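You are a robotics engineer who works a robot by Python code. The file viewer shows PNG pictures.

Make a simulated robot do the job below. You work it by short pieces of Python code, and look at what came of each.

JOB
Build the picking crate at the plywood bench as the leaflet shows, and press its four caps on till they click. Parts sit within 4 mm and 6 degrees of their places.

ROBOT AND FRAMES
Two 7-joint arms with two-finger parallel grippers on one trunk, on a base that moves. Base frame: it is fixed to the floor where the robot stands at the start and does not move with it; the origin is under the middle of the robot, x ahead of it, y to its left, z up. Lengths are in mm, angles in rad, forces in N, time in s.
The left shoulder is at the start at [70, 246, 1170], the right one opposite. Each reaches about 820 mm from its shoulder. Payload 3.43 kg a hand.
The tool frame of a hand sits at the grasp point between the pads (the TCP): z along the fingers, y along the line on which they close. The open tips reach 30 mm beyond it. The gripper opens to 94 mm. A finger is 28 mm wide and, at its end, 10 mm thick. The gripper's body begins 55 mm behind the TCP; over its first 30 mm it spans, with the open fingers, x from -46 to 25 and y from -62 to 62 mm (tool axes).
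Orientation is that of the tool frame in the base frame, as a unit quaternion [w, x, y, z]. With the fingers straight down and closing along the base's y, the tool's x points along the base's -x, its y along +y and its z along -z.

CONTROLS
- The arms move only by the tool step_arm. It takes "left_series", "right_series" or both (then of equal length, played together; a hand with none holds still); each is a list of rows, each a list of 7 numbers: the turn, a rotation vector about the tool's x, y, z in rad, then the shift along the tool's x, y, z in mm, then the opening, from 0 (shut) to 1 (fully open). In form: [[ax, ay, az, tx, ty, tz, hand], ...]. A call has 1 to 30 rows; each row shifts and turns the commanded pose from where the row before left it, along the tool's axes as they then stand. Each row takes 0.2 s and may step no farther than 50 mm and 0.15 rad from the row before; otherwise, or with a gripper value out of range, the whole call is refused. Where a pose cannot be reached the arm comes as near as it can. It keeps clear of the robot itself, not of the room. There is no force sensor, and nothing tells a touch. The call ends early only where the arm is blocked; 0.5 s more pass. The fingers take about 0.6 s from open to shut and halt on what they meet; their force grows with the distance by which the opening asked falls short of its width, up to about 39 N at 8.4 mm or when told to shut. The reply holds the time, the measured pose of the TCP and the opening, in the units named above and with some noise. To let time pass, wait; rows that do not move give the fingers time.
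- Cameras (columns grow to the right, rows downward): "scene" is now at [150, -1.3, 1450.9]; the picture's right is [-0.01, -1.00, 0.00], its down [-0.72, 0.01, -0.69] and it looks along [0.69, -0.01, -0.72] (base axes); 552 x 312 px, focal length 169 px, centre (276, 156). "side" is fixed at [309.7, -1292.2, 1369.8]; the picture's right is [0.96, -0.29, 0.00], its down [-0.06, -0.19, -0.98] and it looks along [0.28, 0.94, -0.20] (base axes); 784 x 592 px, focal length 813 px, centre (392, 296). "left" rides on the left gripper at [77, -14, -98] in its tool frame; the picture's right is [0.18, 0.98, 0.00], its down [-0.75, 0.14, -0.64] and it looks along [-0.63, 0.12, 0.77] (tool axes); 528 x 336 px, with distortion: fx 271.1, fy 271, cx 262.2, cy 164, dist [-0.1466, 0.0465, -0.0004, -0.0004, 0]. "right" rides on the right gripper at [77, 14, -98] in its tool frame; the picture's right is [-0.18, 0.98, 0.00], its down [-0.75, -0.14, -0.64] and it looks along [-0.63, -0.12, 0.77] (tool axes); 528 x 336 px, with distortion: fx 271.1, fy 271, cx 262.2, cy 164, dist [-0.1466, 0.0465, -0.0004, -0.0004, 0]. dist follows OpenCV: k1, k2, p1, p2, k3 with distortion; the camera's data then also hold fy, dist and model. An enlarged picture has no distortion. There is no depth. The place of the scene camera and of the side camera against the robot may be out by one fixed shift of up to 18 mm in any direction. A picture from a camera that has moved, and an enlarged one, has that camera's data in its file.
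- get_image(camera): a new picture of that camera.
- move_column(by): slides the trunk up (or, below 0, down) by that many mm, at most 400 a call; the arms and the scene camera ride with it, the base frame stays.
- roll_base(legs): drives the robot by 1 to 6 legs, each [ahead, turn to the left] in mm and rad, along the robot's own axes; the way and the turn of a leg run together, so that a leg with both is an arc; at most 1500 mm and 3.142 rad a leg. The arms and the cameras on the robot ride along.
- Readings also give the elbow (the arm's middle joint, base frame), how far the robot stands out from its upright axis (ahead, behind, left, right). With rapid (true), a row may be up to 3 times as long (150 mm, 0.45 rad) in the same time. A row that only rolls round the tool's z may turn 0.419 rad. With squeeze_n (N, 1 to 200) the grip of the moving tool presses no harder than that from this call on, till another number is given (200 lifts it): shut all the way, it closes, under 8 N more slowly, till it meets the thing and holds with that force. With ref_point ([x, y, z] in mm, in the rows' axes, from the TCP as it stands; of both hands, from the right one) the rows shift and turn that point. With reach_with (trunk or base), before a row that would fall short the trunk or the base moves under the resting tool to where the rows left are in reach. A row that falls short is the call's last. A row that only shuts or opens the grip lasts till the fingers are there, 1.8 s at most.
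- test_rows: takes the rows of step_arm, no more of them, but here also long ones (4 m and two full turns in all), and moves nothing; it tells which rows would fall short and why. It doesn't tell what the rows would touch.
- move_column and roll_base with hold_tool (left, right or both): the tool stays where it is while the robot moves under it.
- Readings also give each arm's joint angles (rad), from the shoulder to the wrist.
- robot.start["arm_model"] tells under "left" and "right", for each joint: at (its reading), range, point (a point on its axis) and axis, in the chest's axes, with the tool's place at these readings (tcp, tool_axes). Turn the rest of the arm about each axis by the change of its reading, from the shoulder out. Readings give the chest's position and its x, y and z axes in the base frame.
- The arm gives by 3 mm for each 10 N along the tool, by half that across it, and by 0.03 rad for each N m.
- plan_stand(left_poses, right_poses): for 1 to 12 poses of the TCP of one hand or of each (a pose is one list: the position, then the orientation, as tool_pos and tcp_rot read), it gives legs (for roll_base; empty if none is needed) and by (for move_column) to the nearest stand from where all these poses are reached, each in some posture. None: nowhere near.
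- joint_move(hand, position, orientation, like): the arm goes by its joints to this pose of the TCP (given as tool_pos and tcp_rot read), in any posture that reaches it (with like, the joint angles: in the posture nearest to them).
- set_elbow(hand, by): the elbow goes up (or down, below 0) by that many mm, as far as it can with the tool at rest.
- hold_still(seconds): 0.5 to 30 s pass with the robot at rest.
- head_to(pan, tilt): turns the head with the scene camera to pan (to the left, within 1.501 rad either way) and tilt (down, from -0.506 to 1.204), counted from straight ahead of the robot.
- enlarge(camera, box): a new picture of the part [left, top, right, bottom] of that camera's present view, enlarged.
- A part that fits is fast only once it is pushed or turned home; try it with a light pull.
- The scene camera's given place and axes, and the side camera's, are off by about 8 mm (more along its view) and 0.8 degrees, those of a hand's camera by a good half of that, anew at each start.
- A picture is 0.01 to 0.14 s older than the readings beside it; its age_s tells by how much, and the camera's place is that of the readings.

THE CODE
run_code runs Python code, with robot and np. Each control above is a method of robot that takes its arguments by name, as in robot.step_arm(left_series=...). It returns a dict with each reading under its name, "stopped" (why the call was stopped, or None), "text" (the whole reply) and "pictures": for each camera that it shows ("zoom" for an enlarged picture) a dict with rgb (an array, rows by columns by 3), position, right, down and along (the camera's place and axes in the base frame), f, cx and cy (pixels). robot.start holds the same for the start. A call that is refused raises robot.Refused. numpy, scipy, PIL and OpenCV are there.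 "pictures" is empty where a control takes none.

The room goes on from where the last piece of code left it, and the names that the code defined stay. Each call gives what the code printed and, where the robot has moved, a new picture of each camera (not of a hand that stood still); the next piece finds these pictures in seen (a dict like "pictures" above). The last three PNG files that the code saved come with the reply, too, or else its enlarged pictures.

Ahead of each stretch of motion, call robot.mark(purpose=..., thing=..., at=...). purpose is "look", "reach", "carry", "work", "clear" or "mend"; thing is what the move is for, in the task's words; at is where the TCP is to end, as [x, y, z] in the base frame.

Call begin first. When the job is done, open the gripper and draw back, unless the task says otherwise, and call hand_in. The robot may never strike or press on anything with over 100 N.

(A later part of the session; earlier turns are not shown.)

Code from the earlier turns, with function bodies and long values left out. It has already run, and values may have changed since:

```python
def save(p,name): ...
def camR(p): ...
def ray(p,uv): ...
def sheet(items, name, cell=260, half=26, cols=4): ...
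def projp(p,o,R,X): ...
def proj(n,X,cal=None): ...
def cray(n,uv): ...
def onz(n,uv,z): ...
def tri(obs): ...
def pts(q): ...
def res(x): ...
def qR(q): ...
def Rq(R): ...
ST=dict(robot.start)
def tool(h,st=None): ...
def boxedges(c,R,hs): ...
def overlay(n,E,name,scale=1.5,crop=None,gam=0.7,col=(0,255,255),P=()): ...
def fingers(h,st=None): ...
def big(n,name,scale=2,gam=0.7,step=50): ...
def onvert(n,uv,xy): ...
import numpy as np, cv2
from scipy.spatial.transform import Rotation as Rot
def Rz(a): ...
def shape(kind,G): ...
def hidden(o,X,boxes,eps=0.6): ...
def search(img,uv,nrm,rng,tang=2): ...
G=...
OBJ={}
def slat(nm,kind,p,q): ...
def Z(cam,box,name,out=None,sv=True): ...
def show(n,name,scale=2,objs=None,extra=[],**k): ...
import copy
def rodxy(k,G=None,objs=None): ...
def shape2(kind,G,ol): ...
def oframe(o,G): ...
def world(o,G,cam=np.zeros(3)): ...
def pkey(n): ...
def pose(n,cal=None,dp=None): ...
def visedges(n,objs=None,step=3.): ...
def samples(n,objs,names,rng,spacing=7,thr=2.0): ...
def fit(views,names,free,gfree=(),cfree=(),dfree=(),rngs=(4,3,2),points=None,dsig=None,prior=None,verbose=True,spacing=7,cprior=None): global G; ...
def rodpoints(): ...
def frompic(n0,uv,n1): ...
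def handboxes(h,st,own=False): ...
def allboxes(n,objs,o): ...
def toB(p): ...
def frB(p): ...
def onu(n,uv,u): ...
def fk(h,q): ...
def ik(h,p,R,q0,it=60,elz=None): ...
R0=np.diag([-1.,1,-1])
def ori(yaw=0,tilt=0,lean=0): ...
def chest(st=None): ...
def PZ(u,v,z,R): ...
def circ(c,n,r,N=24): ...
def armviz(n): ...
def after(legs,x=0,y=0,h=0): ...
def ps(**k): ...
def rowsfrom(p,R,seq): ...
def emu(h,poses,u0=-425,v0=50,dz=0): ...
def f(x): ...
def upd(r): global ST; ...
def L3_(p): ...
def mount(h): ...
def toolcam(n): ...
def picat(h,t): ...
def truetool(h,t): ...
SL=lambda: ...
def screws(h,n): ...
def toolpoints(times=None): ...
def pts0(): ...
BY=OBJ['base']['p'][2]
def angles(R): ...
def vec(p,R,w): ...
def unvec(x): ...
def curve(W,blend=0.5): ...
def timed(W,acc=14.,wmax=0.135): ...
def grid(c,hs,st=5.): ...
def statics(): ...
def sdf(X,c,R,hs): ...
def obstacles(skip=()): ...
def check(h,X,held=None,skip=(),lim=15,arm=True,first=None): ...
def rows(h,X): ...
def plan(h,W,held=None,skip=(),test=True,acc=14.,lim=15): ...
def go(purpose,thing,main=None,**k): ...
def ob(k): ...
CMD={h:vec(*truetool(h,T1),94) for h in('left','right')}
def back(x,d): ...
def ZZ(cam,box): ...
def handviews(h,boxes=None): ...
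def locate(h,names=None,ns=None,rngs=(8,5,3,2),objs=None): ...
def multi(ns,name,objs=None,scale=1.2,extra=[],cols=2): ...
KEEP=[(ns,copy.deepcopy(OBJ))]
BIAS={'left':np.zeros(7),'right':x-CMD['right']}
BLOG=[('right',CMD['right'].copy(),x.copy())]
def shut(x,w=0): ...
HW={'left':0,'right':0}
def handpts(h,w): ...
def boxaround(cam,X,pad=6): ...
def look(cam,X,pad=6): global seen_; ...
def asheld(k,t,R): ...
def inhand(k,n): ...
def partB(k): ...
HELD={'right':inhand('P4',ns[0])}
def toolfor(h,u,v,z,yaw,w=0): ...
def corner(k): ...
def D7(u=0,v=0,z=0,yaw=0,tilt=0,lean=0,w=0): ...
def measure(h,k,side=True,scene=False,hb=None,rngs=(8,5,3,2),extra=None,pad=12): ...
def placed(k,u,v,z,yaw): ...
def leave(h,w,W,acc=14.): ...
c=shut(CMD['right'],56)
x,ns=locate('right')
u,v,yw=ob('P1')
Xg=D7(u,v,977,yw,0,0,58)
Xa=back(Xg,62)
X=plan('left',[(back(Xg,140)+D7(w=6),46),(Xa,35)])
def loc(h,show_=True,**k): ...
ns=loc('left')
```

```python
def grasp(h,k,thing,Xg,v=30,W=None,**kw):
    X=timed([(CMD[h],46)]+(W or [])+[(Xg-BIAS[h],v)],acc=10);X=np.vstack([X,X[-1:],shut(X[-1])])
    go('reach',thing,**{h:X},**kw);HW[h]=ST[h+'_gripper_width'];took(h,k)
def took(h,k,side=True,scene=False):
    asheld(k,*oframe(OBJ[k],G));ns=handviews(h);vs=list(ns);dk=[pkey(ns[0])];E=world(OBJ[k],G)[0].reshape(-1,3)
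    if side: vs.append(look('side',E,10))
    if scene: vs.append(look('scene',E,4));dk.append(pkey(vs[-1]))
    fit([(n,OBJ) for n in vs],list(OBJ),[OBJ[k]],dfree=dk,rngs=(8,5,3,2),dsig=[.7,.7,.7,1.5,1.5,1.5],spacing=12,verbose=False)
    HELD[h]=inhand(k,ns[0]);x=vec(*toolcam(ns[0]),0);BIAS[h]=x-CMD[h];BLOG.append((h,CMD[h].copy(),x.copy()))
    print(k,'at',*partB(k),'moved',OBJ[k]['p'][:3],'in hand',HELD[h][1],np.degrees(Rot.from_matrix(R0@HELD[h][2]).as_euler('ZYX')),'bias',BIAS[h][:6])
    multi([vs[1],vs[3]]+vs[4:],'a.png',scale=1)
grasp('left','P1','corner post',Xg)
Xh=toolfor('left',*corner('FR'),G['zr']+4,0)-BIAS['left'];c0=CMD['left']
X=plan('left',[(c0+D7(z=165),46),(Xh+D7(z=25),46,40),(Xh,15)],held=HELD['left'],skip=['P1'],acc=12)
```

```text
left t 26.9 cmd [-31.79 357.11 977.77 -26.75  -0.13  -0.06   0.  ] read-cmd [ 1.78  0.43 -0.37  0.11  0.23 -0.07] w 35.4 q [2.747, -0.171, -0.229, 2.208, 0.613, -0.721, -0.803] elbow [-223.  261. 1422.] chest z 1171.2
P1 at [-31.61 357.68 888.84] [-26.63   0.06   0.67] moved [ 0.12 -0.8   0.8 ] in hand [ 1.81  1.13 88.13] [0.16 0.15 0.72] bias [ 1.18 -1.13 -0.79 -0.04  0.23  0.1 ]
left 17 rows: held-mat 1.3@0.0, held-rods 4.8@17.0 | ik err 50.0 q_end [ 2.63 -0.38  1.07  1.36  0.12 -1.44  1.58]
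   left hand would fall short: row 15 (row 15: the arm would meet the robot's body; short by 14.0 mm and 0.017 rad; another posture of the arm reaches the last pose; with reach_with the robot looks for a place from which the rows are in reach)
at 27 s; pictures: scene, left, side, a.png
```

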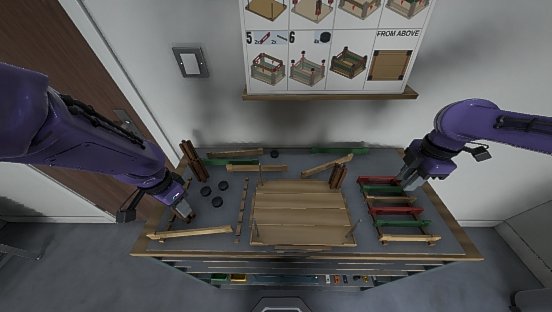

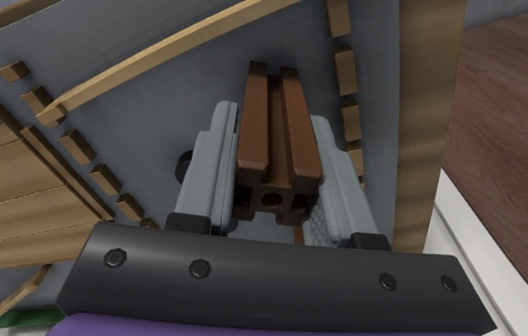

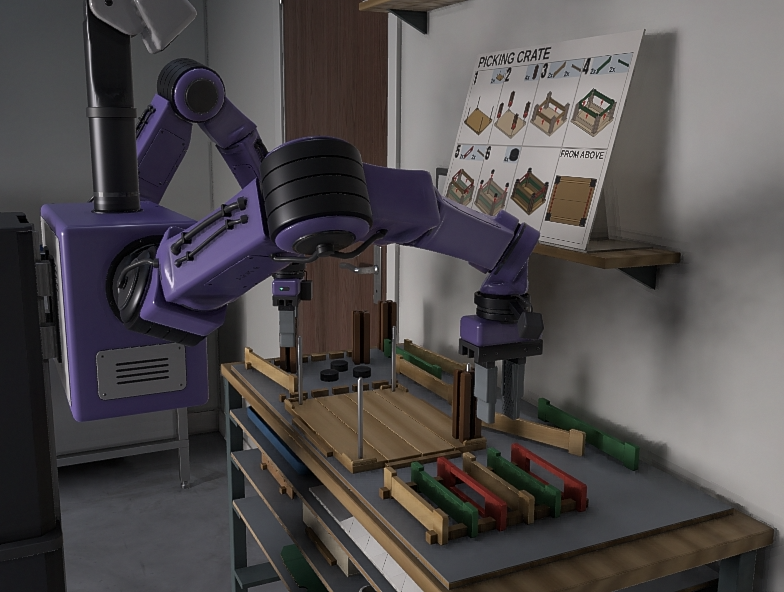

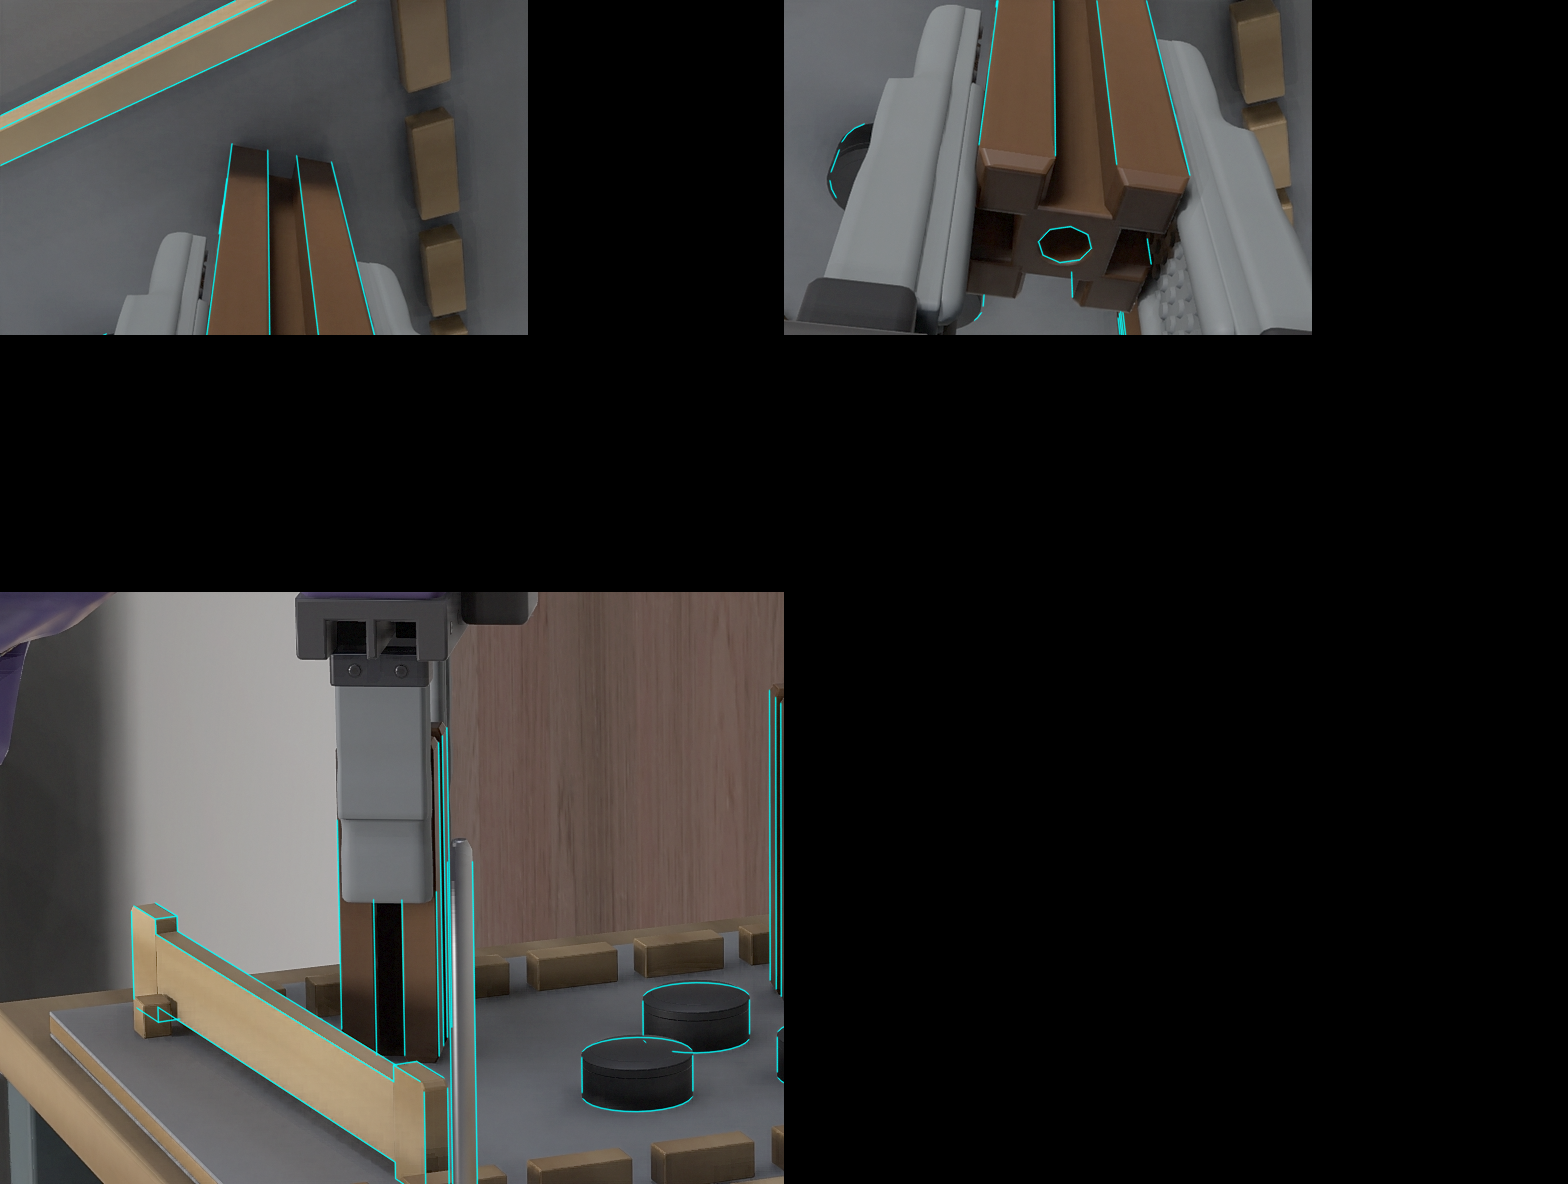

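```python
for W in ([(c0+D7(z=165),46),(np.r_[20,100,Xh[2]+25,-10,0,0,0],46),(Xh+D7(z=20),46,40),(Xh,15)],
          [(c0+D7(z=80),46),(np.r_[-50,200,Xh[2]+20,-10,0,0,0],46),(Xh+D7(z=15),46,30),(Xh,15)],
          [(c0+D7(z=80),46),(np.r_[-120,200,Xh[2]+20,-10,0,0,0],46),(Xh+D7(z=15),46,30),(Xh,15)],
          [(c0+D7(z=80),46),(np.r_[60,200,Xh[2]+20,-10,0,0,0],46),(Xh+D7(z=15),46,30),(Xh,15)]):
    X=plan('left',W,held=HELD['left'],skip=['P1'],acc=12)
c,Rc=chest();p,R=unvec(Xh)
for q2 in(-0.3,0,0.3,0.6,0.9,1.2):
    q,e1,e2,J=ik('left',(p-c)@Rc,Rc.T@R,[2.3,q2,1.2,1.4,0,-1.3,1.5],it=200);print(q,round(e1,2),toB(Rc@J[3]+c))
```

```text
left 18 rows: held-mat 1.3@0.0, held-rods 4.8@18.0 | ik err 30.4 q_end [ 2.63 -0.38  1.06  1.36  0.13 -1.43  1.58]
   left hand would fall short: row 16 (row 16: the arm would meet the robot's body; short by 17.0 mm and 0.017 rad; another posture of the arm reaches the last pose; with reach_with the robot looks for a place from which the rows are in reach)
left 17 rows: held-mat 1.3@0.0, held-rods 4.8@17.0 | ik err 46.7 q_end [ 2.63 -0.38  1.06  1.36  0.13 -1.43  1.57]
   left hand would fall short: row 15 (row 15: the arm would meet the robot's body; short by 9.0 mm and 0.0 rad; another posture of the arm reaches the last pose; with reach_with the robot looks for a place from which the rows are in reach)
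left 17 rows: held-mat 1.3@0.0, held-rods 4.8@17.0 | ik err 72.8 q_end [ 2.62 -0.37  1.07  1.36  0.11 -1.44  1.59]
   left hand would fall short: row 16 (row 16: the arm would meet the robot's body; short by 16.0 mm and 0.0 rad; another posture of the arm reaches the last pose; with reach_with the robot looks for a place from which the rows are in reach)
left 17 rows: held-mat 1.3@0.0, held-rods 4.8@17.0 | ik err 0.0 q_end [ 2.63 -0.38  1.07  1.36  0.12 -1.44  1.58]
   left hand would fall short: row 15 (row 15: the arm would meet the robot's body; short by 17.0 mm and 0.0 rad; another posture of the arm reaches the last pose; with reach_with the robot looks for a place from which the rows are in reach)
[ 2.53 -0.33  1.15  1.36 -0.01 -1.48  1.68] 0.0 [-199.56  181.51 1381.45]
[ 2.51 -0.32  1.16  1.36 -0.04 -1.49  1.71] 0.0 [-194.87  183.81 1379.01]
[ 2.49 -0.31  1.18  1.36 -0.07 -1.5   1.73] 0.01 [-189.66  186.3  1376.06]
[ 2.46 -0.3   1.21  1.36 -0.11 -1.52  1.76] 0.0 [-183.94  188.91 1372.53]
[ 2.42 -0.29  1.24  1.36 -0.16 -1.54  1.8 ] 0.0 [-175.27  192.71 1366.57]
[ 2.38 -0.28  1.27  1.36 -0.21 -1.57  1.84] 0.0 [-167.49  195.91 1360.55]
at 27 s; pictures: scene, side
```

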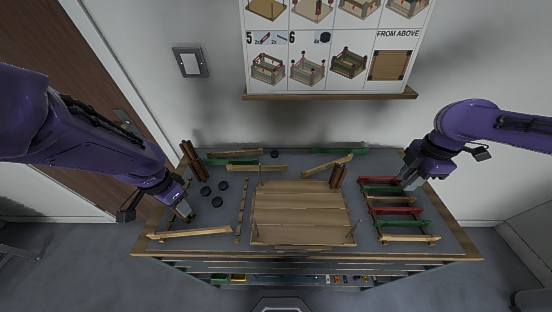

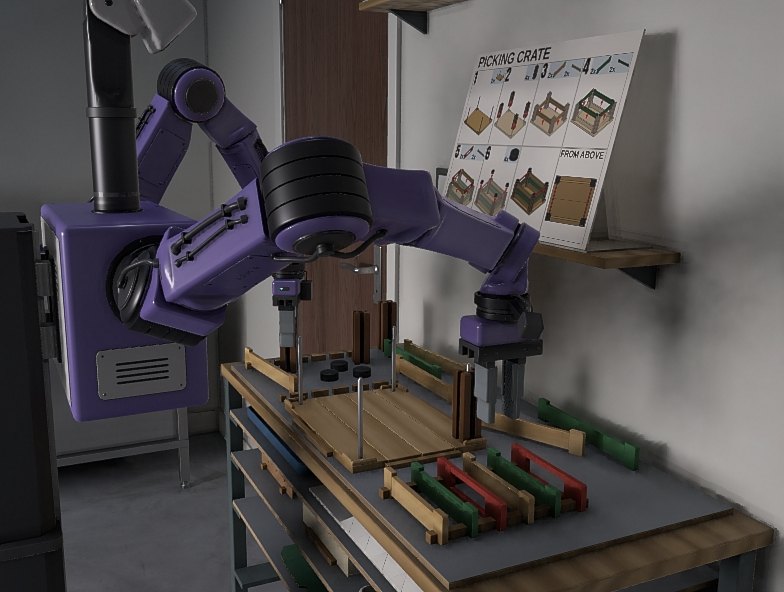

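```python
def swivel(h,q,p,R,dz):
    """posture at the same tool pose with the elbow dz higher (outward side)"""
    c,Rc=chest();q=np.array(q,float);z0=fk(h,q)[2][3][2];sg=None
    for _ in range(600):
        t,Rt,P,A=fk(h,q);J=np.vstack([np.cross(A,t-P).T/300,A.T]);n=np.linalg.svd(J)[2][-1]
        if sg is None: n=n*np.sign(n[1])*np.sign(-dz)
        else: n=n*np.sign(n@sg)
        sg=n;q=ik(h,(p-c)@Rc,Rc.T@R,q+0.02*n)[0]
        if (fk(h,q)[2][3][2]-z0-dz)*np.sign(dz)>=0: break
    return q
def sim(h,q,X):
    c,Rc=chest();out=[]
    for x in X:
        p,R=unvec(x);q,e1,e2,J=ik(h,(p-c)@Rc,Rc.T@R,q);out.append((q,e1,toB(Rc@J[3]+c)))
    return out
Wc=[(c0+D7(z=80),46),(np.r_[-40,200,Xh[2]+20,-10,0,0,0],46),(Xh+D7(z=15),46,30),(Xh,15)]
X=timed([(c0,46)]+Wc,acc=12);Xd=np.vstack([X,np.linspace(Xh,Xh-D7(z=125),6)])
for dz in(-30,-60,-90,-120):
    q=swivel('left',ST['left_joint angles'],*unvec(c0),dz);o=sim('left',q,Xd)
    print(dz,q,toB(Rc@fk('left',q)[2][3]+c),'->',o[len(X)-1][0],o[len(X)-1][2],o[-1][2],max(a[1] for a in o).round(1))
```

```text
-30 [ 2.81  0.56  0.04  2.21 -0.6  -0.9   0.27] [-259.21  454.75 1394.18] -> [ 2.58 -0.35  1.11  1.36  0.05 -1.46  1.64] [-209.22  176.64 1385.93] [-149.56  171.47 1322.41] 0.0
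-60 [ 2.8   0.74  0.11  2.21 -0.75 -1.05  0.44] [-266.47  494.65 1363.94] -> [ 2.59 -0.36  1.1   1.36  0.06 -1.45  1.63] [-211.48  175.45 1386.86] [-150.72  170.73 1323.43] 0.0
-90 [ 2.77  0.89  0.19  2.21 -0.83 -1.19  0.56] [-271.58  522.04 1334.4 ] -> [ 2.63 -0.38  1.07  1.36  0.12 -1.44  1.58] [-220.4   170.67 1390.13] [-151.23  170.41 1323.86] 0.0
-120 [ 2.71  1.02  0.28  2.21 -0.89 -1.33  0.65] [-275.51  542.71 1304.19] -> [ 2.63 -0.38  1.07  1.36  0.12 -1.44  1.58] [-221.64  169.95 1390.51] [-150.94  170.59 1323.61] 0.1
at 27 s; pictures: none, as the robot has not moved
```

```python
Xh=toolfor('left',*corner('FL'),G['zr']+4,0)-BIAS['left']*0.5
X=plan('left',[(c0+D7(z=70),46),(np.r_[-50,230,Xh[2]+25,-10,0,0,0],46),(Xh+D7(z=16),46,30),(Xh,15)],held=HELD['left'],skip=['P1'],acc=12)
Xd=np.vstack([X,np.linspace(Xh,Xh-D7(z=123),6)[1:]]);print(robot.test_rows(left_series=rows('left',Xd))['text']);print([a[0] for a in sim('left',ST['left_joint angles'],Xd)[-7:]])
```

```text
left 11 rows: held-mat 1.3@0.0, held-rods 4.4@11.0 | ik err 56.0 q_end [ 2.92  0.3   0.75  2.16 -0.08 -1.24  1.26]
   every row is in reach
every row is in reach
[array([ 2.93,  0.31,  0.75,  2.15, -0.06, -1.26,  1.26]), array([ 2.92,  0.3 ,  0.75,  2.16, -0.08, -1.23,  1.26]), array([ 2.88,  0.27,  0.73,  2.19, -0.13, -1.14,  1.24]), array([ 2.84,  0.24,  0.72,  2.22, -0.19, -1.05,  1.23]), array([ 2.8 ,  0.21,  0.7 ,  2.24, -0.25, -0.96,  1.23]), array([ 2.76,  0.17,  0.68,  2.25, -0.31, -0.87,  1.22]), array([ 2.71,  0.12,  0.65,  2.26, -0.36, -0.78,  1.22])]
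at 27 s; pictures: scene, side
```

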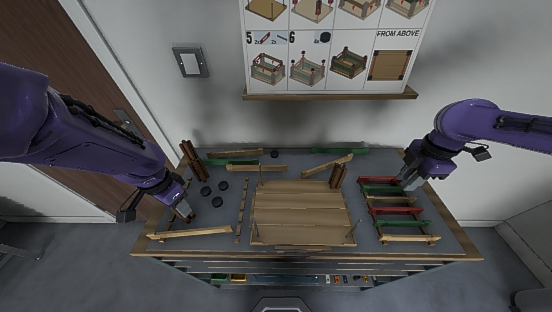

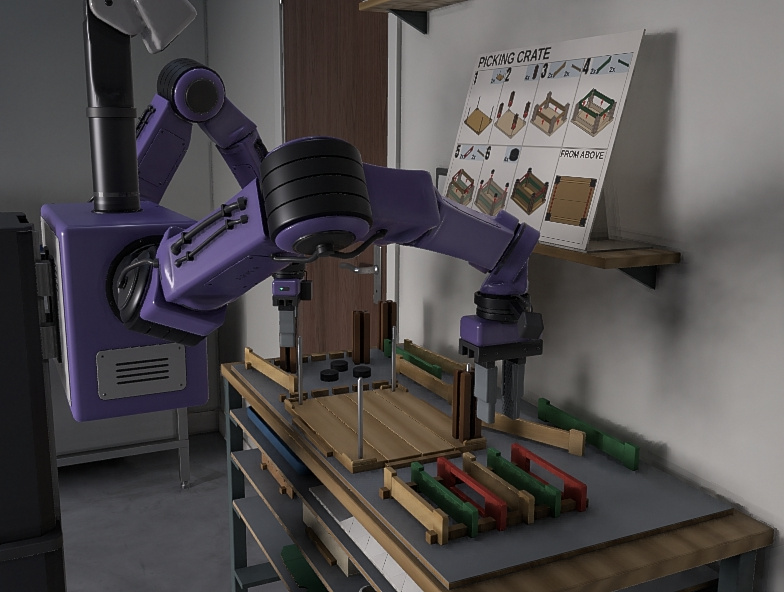

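```python
for uu,vv in((-20,170),(10,190),(0,150)):
    X=timed([(c0,46),(c0+D7(z=55),46),(np.r_[uu,vv,Xh[2]+22,-8,0,0,0],46),(Xh+D7(z=16),46,30),(Xh,15)],acc=12)
    o=sim('left',ST['left_joint angles'],X);print(uu,vv,len(X),check('left',X,HELD['left'],['P1']));print(np.array([np.r_[a[0],a[1]] for a in o]))
```

```text
-20 170 12 held-mat 1.3@0.0, held-rods 4.4@12.0 | ik err 26.1 q_end [ 2.94  0.28  0.73  2.16 -0.05 -1.22  1.22]
[[ 2.76 -0.18 -0.23  2.21  0.61 -0.74 -0.79  0.06]
 [ 2.81 -0.2  -0.23  2.21  0.62 -0.8  -0.75  0.  ]
 [ 2.88 -0.25 -0.2   2.2   0.65 -0.9  -0.66  0.  ]
 [ 2.95 -0.39 -0.17  2.18  0.81 -1.05 -0.58  0.01]
 [ 2.96 -0.39 -0.09  2.11  0.81 -1.15 -0.36 16.74]
 [ 2.95  0.34  0.38  2.1  -0.12 -1.21  0.65  0.05]
 [ 2.95  0.27  0.48  2.05 -0.03 -1.26  0.78  0.02]
 [ 2.95  0.25  0.57  2.03  0.01 -1.29  0.93  0.  ]
 [ 2.94  0.27  0.64  2.06 -0.   -1.3   1.06  0.  ]
 [ 2.94  0.3   0.72  2.11 -0.03 -1.29  1.2   0.  ]
 [ 2.94  0.29  0.74  2.15 -0.05 -1.25  1.24  0.  ]
 [ 2.93  0.29  0.74  2.16 -0.06 -1.23  1.24  0.06]]
10 190 12 held-mat 1.3@0.0, held-rods 4.4@12.0 | ik err 19.0 q_end [ 2.94  0.28  0.73  2.16 -0.05 -1.22  1.23]
[[ 2.76 -0.18 -0.23  2.21  0.61 -0.74 -0.79  0.  ]
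 [ 2.81 -0.2  -0.23  2.2   0.62 -0.81 -0.75  0.  ]
 [ 2.88 -0.25 -0.2   2.19  0.65 -0.91 -0.65  0.  ]
 [ 2.94 -0.39 -0.18  2.15  0.81 -1.08 -0.55  0.01]
 [ 2.96 -0.39 -0.1   2.06  0.81 -1.18 -0.31  9.09]
 [ 2.96 -0.39 -0.01  1.97  0.8  -1.27 -0.07 18.98]
 [ 2.95  0.17  0.42  1.98  0.09 -1.26  0.69  0.  ]
 [ 2.94  0.21  0.52  1.99  0.05 -1.29  0.88  0.01]
 [ 2.93  0.27  0.64  2.05 -0.01 -1.3   1.07  0.01]
 [ 2.93  0.31  0.72  2.11 -0.05 -1.3   1.21  0.01]
 [ 2.94  0.29  0.74  2.15 -0.05 -1.25  1.24  0.  ]
 [ 2.93  0.29  0.74  2.16 -0.06 -1.23  1.24  0.07]]
0 150 13 held-mat 1.3@0.0, held-rods 4.4@13.0 | ik err 17.1 q_end [ 2.95  0.27  0.73  2.16 -0.04 -1.22  1.21]
[[ 2.76 -0.18 -0.23  2.21  0.61 -0.74 -0.79  0.05]
 [ 2.81 -0.2  -0.23  2.2   0.62 -0.8  -0.75  0.  ]
 [ 2.87 -0.24 -0.2   2.2   0.65 -0.89 -0.66  0.  ]
 [ 2.93 -0.39 -0.18  2.17  0.82 -1.04 -0.59  0.01]
 [ 2.96 -0.39 -0.09  2.11  0.81 -1.13 -0.38  9.86]
 [ 2.96  0.19  0.3   2.07  0.02 -1.14  0.45  0.14]
 [ 2.96  0.13  0.39  2.01  0.11 -1.2   0.58  0.02]
 [ 2.95  0.11  0.48  1.97  0.14 -1.25  0.74  0.  ]
 [ 2.95  0.14  0.56  1.97  0.11 -1.28  0.89  0.  ]
 [ 2.94  0.21  0.64  2.03  0.05 -1.29  1.04  0.  ]
 [ 2.94  0.28  0.72  2.1  -0.02 -1.29  1.19  0.  ]
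 [ 2.94  0.29  0.74  2.15 -0.05 -1.25  1.24  0.  ]
 [ 2.93  0.29  0.74  2.16 -0.06 -1.23  1.24  0.06]]
at 27 s; pictures: none, as the robot has not moved
```

```python
X=timed([(c0,46),(c0+D7(z=40),35),(np.r_[-30,190,c0[2]+50,-12,0,0,0],46),(np.r_[-45,150,Xh[2]+18,-4,0,0,0],46),(Xh+D7(z=15),40,25),(Xh,15)],acc=12)
o=sim('left',ST['left_joint angles'],X);print(len(X),check('left',X,HELD['left'],['P1'],lim=25));print(np.array([np.r_[a[0],a[1],x[:3]] for a,x in zip(o,X)]))
```

```text
13 held-mat 1.3@0.0, held-rods 4.4@13.0, held-L1 22.5@5.0, held-rackpeg 22.9@0.0 | ik err 0.1 q_end [ 2.94  0.28  0.73  2.16 -0.05 -1.22  1.23]
[[   2.76   -0.18   -0.23    2.21    0.61   -0.74   -0.79    0.05  -31.78  356.57  983.92]
 [   2.81   -0.21   -0.22    2.21    0.63   -0.8    -0.74    0.    -31.71  349.46  998.76]
 [   2.86   -0.26   -0.17    2.21    0.67   -0.86   -0.65    0.    -31.47  327.37 1013.03]
 [   2.91   -0.33   -0.08    2.21    0.73   -0.9    -0.51    0.01  -31.09  291.38 1021.19]
 [   2.94   -0.18    0.11    2.2     0.45   -0.86   -0.11    0.04  -30.82  248.85 1025.48]
 [   2.94   -0.08    0.27    2.16    0.26   -0.89    0.24    0.    -31.9   209.29 1037.55]
 [   2.94    0.01    0.39    2.13    0.14   -0.98    0.52    0.    -34.48  182.65 1057.73]
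 [   2.94    0.14    0.5     2.09    0.03   -1.11    0.78    0.    -38.69  167.09 1086.21]
 [   2.92    0.24    0.61    2.07   -0.02   -1.24    1.      0.03  -46.78  154.14 1113.85]
 [   2.92    0.29    0.68    2.07   -0.04   -1.3     1.13    0.    -58.82  143.51 1127.36]
 [   2.92    0.32    0.74    2.11   -0.06   -1.3     1.23    0.    -75.41  134.54 1126.92]
 [   2.93    0.3     0.75    2.15   -0.06   -1.26    1.26    0.    -86.02  129.15 1118.09]
 [   2.92    0.3     0.75    2.16   -0.08   -1.23    1.26    0.06  -87.07  128.61 1112.07]]
at 27 s; pictures: none, as the robot has not moved
```

```python
print(robot.test_rows(left_series=rows('left',X))['text'])
r=go('carry','corner post',left=X)
vs=measure('left','P1',scene=True,extra=np.array([frB([-88,128,990])]));multi([vs[1],vs[3],vs[4],vs[5]],'a.png',scale=1)
```

```text
every row is in reach
left t 30.0 cmd [ -87.07  128.61 1112.07   -0.13    0.04    0.66    0.  ] read-cmd [ 1.87  1.93 -2.37 -0.18 -0.08 -0.09] w 35.4 q [2.909, 0.305, 0.757, 2.157, -0.087, -1.241, 1.271] elbow [-276.  370. 1442.] chest z 1171.4
in-hand change [-0.33 -0.18  0.38] [-0.14 -0.01 -0.21]
P1 at [ -87.07  128.89 1021.53] [-0.23  0.13  0.04] bias [ 1.46  0.15 -2.03 -0.05 -0.03 -0.13] DP [ 0.19  0.54  0.64 -0.8  -0.17  0.49]
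at 30 s; pictures: scene, left, side, a.png
```

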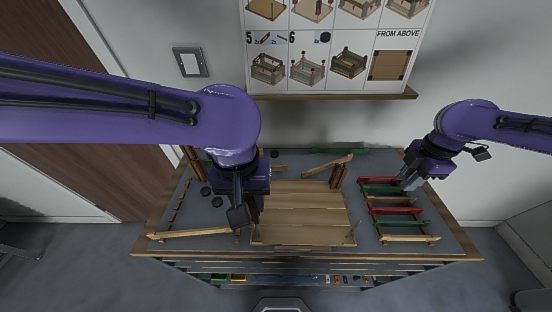

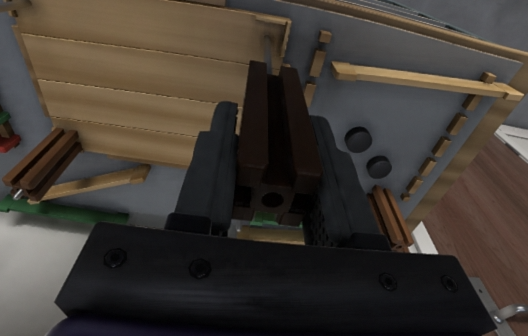

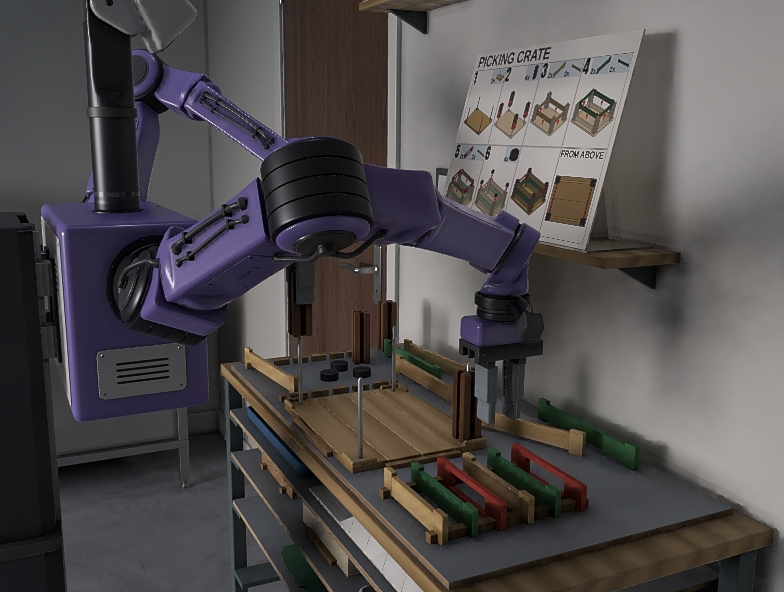

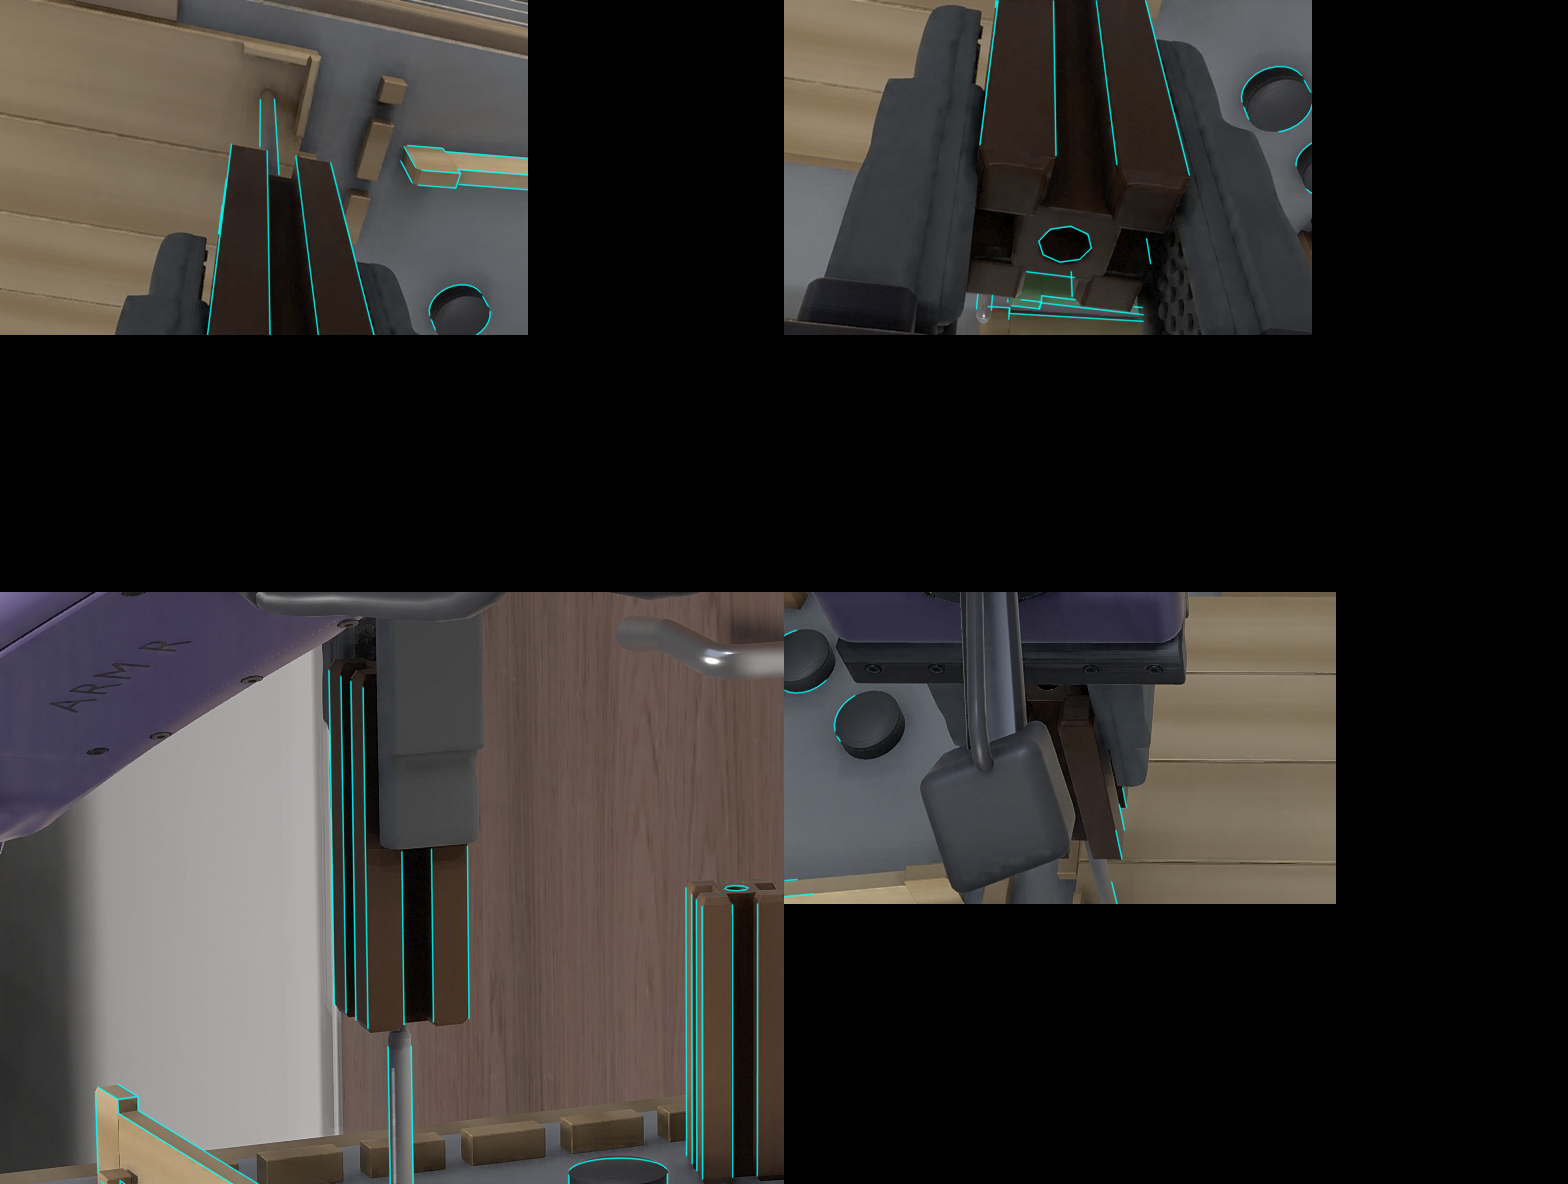

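```python
def thread(h,k,cn,yaw=0,gain=0.85):
    c0=CMD[h].copy();Xt=toolfor(h,*corner(cn),G['zr']-10,yaw)-BIAS[h];Xt=np.r_[c0[:2]+gain*(Xt[:2]-c0[:2]),Xt[2],c0[3:6]+gain*(Xt[3:6]-c0[3:6]),0]
    X=np.array([np.r_[Xt[:2],c0[2]+(Xt[2]-c0[2])*f,Xt[3:]] for f in(.08,.25,.48,.74,1)])
    go('work','corner post',**{h:X});vs=measure(h,k,extra=np.array([frB([*corner(cn),990])]));multi([vs[1],vs[4]],'a.png',scale=1)
    return partB(k)[0][2]<G['zr']-7
def slide(h,k,cn,yaw=0):
    Xt=toolfor(h,*corner(cn),G['zb']-0.8,yaw)-BIAS[h]
    X=timed([(CMD[h],46),(Xt+D7(z=12),22,3),(Xt,5)],acc=8);print(robot.test_rows(**{h+'_series':rows(h,X)})['text'])
    go('work','corner post',**{h:X});vs=measure(h,k);multi([vs[1],vs[4]],'b.png',scale=1)
if thread('left','P1','FL'): slide('left','P1','FL')
```

```text
left t 31.5 cmd [ -88.08  127.97 1100.07    0.06    0.15    0.7     0.  ] read-cmd [ 1.88 -0.12 -0.07 -0.49 -0.19 -0.13] w 35.4 q [2.794, 0.386, 0.84, 2.175, -0.227, -1.269, 1.407] elbow [-248.  390. 1424.] chest z 1171.1
in-hand change [-0.14 -0.02  0.17] [-0.04  0.03  0.04]
P1 at [ -88.4  127.7 1010.7] [-0.28  0.16 -0.19] bias [ 1.   -0.09 -0.69 -0.33 -0.14  0.02] DP [-0.3   0.56  0.69 -0.24 -0.48  0.89]
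every row is in reach
left t 33.7 cmd [-87.97 128.06 989.01   0.35   0.31   0.51   0.  ] read-cmd [ 0.73 -0.45 -1.41 -0.19 -0.   -0.03] w 35.4 q [2.571, 0.274, 0.757, 2.26, -0.609, -0.918, 1.492] elbow [-192.  361. 1398.] chest z 1169.6
in-hand change [-0.07  0.1  -0.12] [ 0.1  -0.1  -0.07]
P1 at [-88.63 127.01 899.89] [ 0.1  -0.35  0.15] bias [-0.03 -1.33 -0.55 -0.16  0.1  -0.03] DP [ 0.03  0.52  0.29 -0.46  0.03  0.23]
at 34 s; pictures: scene, left, side, a.png, b.png
```

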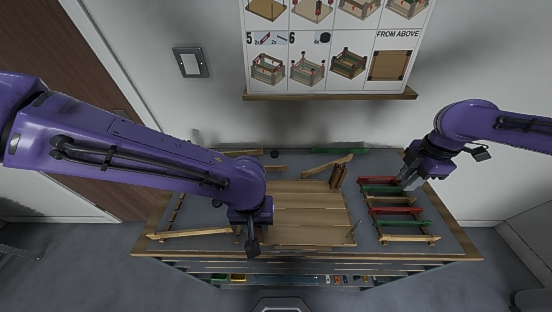

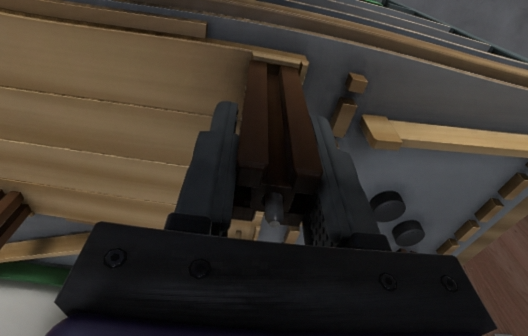

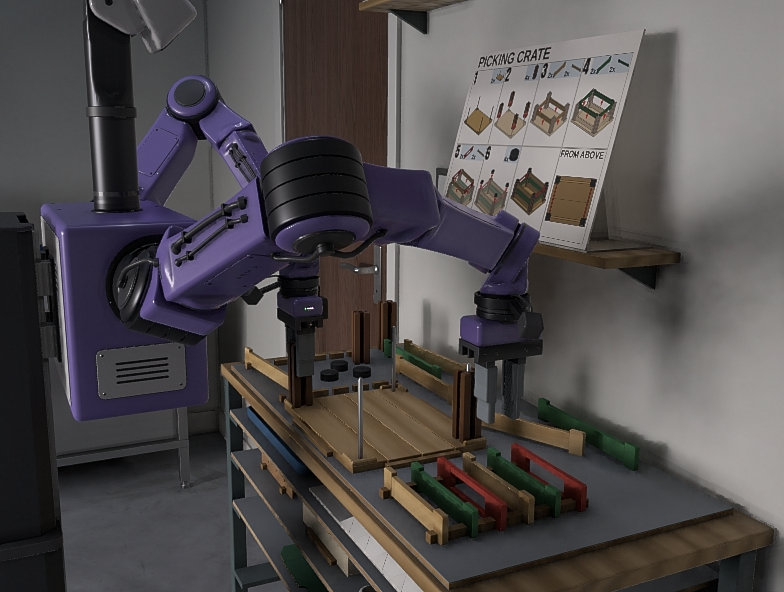

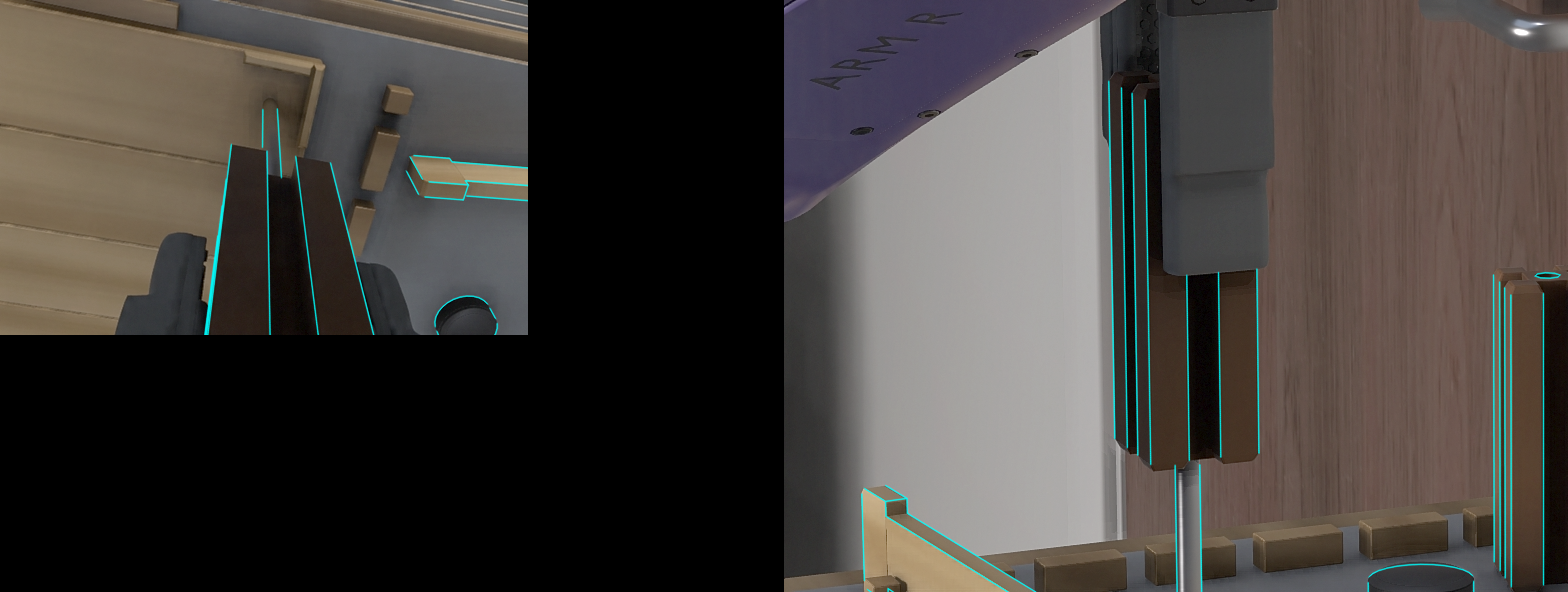

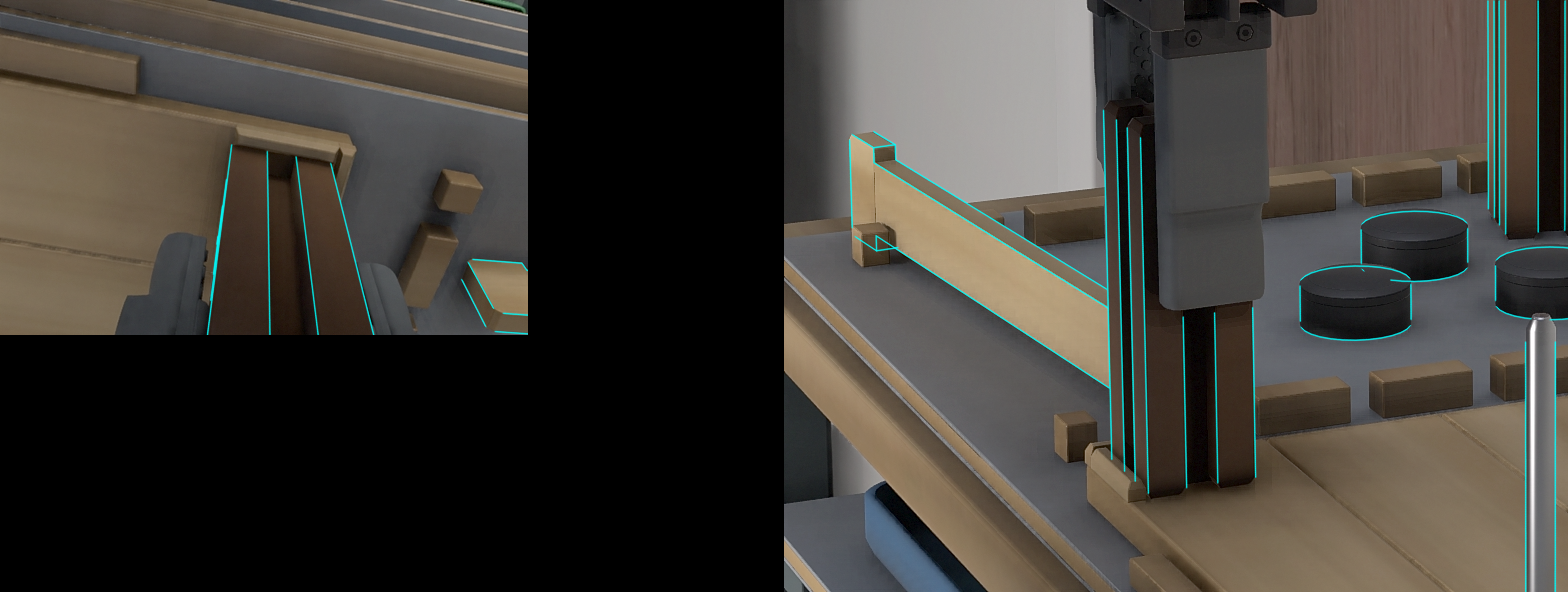

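```python
placed('P1',*corner('FL'),G['zb'],0)
c=shut(CMD['left'],56);u,v,yw=ob('P2')
def chain(h,L):
    X=[];cur=CMD[h]
    for x in L:
        n=int(np.ceil(max(np.linalg.norm((x-cur)[:3])/90,np.abs((x-cur)[3:6]).max()/25,1)));X+=list(np.linspace(cur,x,n+1)[1:]);cur=x
    X=np.array(X);o=sim(h,ST[h+'_joint angles'],X);print(len(X),robot.test_rows(**{h+'_series':rows(h,X)})['text'],'| my ik',max(a[1] for a in o).round(1));return o
for tl,fy in((25,-90),(20,-90),(25,0)):
    Xg=D7(u,v,977,yw,tl,0,58)
    o=chain('left',[c+D7(z=80),back(Xg,80),Xg,Xg+D7(z=60),D7(0,200,1135,fy/2,tl),D7(-88,-128,1115,fy,tl),D7(-88,-128,989,fy,tl)]);print(o[-3][0],o[-3][2],o[-1][0],o[-1][2])
```

```text
16 every row is in reach | my ik 0.0
[ 2.28  0.01  1.33  1.7  -0.54 -1.03  0.17] [-138.29  277.53 1353.71] [ 2.16 -0.1   1.13  1.77 -0.82 -0.7   0.16] [-116.84  248.45 1316.78]
16 every row is in reach | my ik 0.0
[ 2.29 -0.04  1.34  1.63 -0.49 -1.15  0.2 ] [-140.99  262.85 1354.63] [ 2.15 -0.14  1.15  1.71 -0.76 -0.83  0.19] [-118.78  236.83 1315.5 ]
16 every row is in reach | my ik 0.0
[ 2.78 -0.37  1.19  1.57 -0.38 -1.23  1.87] [-259.21  171.19 1409.53] [ 2.17 -0.37  1.26  1.64 -1.04 -1.4   2.35] [-141.06  172.32 1308.87]
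at 34 s; pictures: scene, side
```

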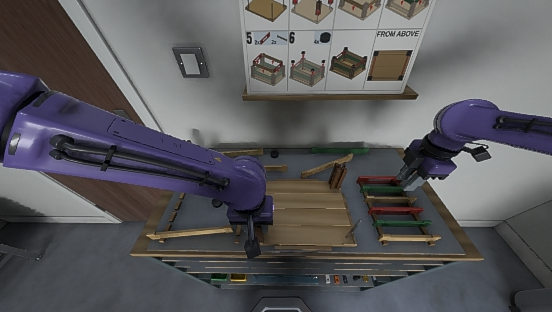

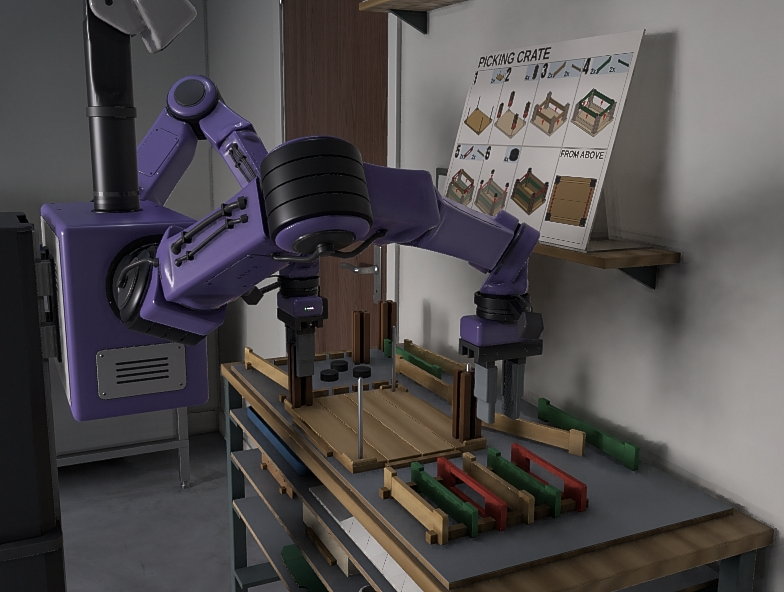

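```python
X=leave('left',56,[(c+D7(z=78),40)])
r=go('clear','corner post',left=X)
Xg=D7(u,v,977,yw,20,0,58);Xa=back(Xg,62)
X=plan('left',[(D7(20,300,1095,yw*.7,14,0,58),46),(back(Xg,105),46),(Xa,35)])
```

```text
left 6 rows: tip-P1 11.6@0.0, finger-P1 11.7@0.0 | ik err 0.0 q_end [ 2.71  0.39  0.84  2.22 -0.37 -1.19  1.47]
   every row is in reach
left t 35.6 cmd [ -87.97  128.06 1067.01    0.35    0.31    0.51   56.  ] read-cmd [ 0.72 -1.87 -0.01 -0.19 -0.   -0.03] w 55.8 q [2.705, 0.382, 0.846, 2.215, -0.368, -1.18, 1.47] elbow [-228.  390. 1414.] chest z 1170.0
left 11 rows:  | ik err 0.1 q_end [ 2.55  0.96  0.51  1.91 -1.   -1.1   0.74]
   every row is in reach
at 36 s; pictures: scene, left, side
```

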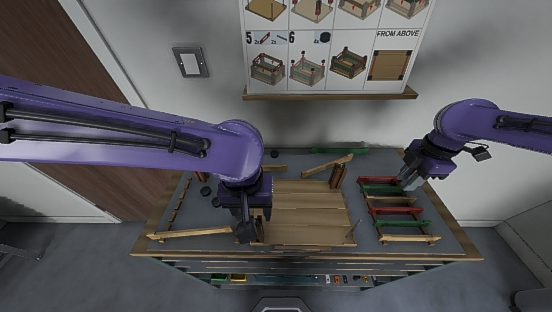

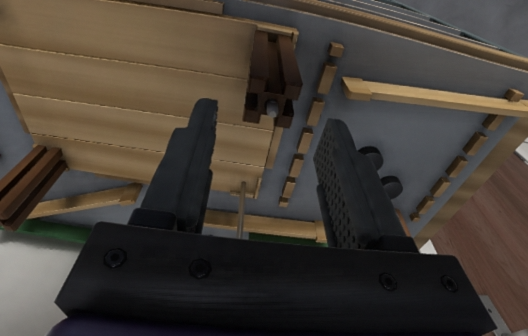

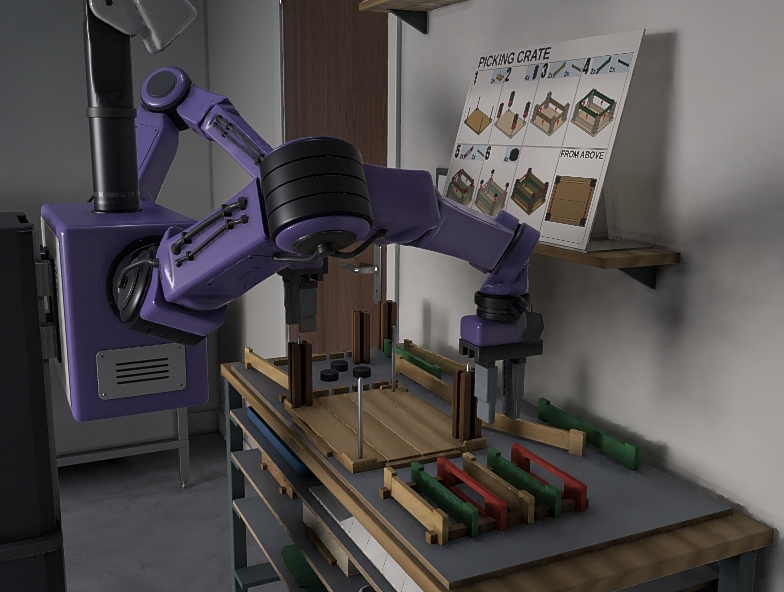

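```python
loc('left',show_=False)
BIAS['left']=np.mean([x-c_ for h,c_,x in BLOG if h=='left'],0);BIAS['left'][6]=0;print(BIAS['left'])
W=[(D7(20,300,1095,yw*.7,14,0,58),46),(back(Xg,95),46,40)]
X=plan('left',W+[(Xg,25)],acc=10)
grasp('left','P2','corner post',Xg,25,W)
Xh=toolfor('left',*corner('FR'),G['zr']+5,-90)-BIAS['left']*0.5;c0=CMD['left']
X=plan('left',[(c0+D7(z=70),40),(np.r_[20,230,Xh[2]+30,-40,Xh[4],0,0],46),(np.r_[-60,-60,Xh[2]+22,-85,Xh[4],0,0],46),(Xh+D7(z=14),40,25),(Xh,15)],held=HELD['left'],skip=['P2'],acc=12,lim=25)
```

```text
left DP [ 1.26  0.48  0.29 -0.88  0.74  0.19] true-cmd [ 0.32 -2.04 -1.05 -0.2   0.2  -0.04]
[ 0.72 -0.52 -0.98 -0.13  0.08 -0.    0.  ]
left 15 rows: tip-P2 12.8@11.7, finger-P2 13.0@13.0 | ik err 0.0 q_end [ 2.36  0.89  0.53  1.83 -1.1  -0.94  0.72]
   every row is in reach
left t 40.1 cmd [122.54 358.63 977.98 -12.03  19.92   0.     0.  ] read-cmd [ 0.45 -0.46  0.52 -0.28 -0.09 -0.12] w 35.5 q [2.339, 0.908, 0.569, 1.831, -1.112, -0.969, 0.731] elbow [-213.  520. 1283.] chest z 1168.8
P2 at [123.3  358.3  888.23] [-11.25   0.13   0.23] moved [-0.    0.19  0.19] in hand [30.69  0.43 83.63] [ 1.16 20.08  0.51] bias [ 0.92 -1.   -0.67 -0.35  0.04 -0.13]
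left 18 rows: held-mat 0.8@0.0, held-rods 5.3@18.0, held-C1 21.4@1.7 | ik err 0.0 q_end [ 2.27 -0.04  1.35  1.63 -0.5  -1.16  0.2 ]
   every row is in reach
at 40 s; pictures: scene, left, side, a.png
```

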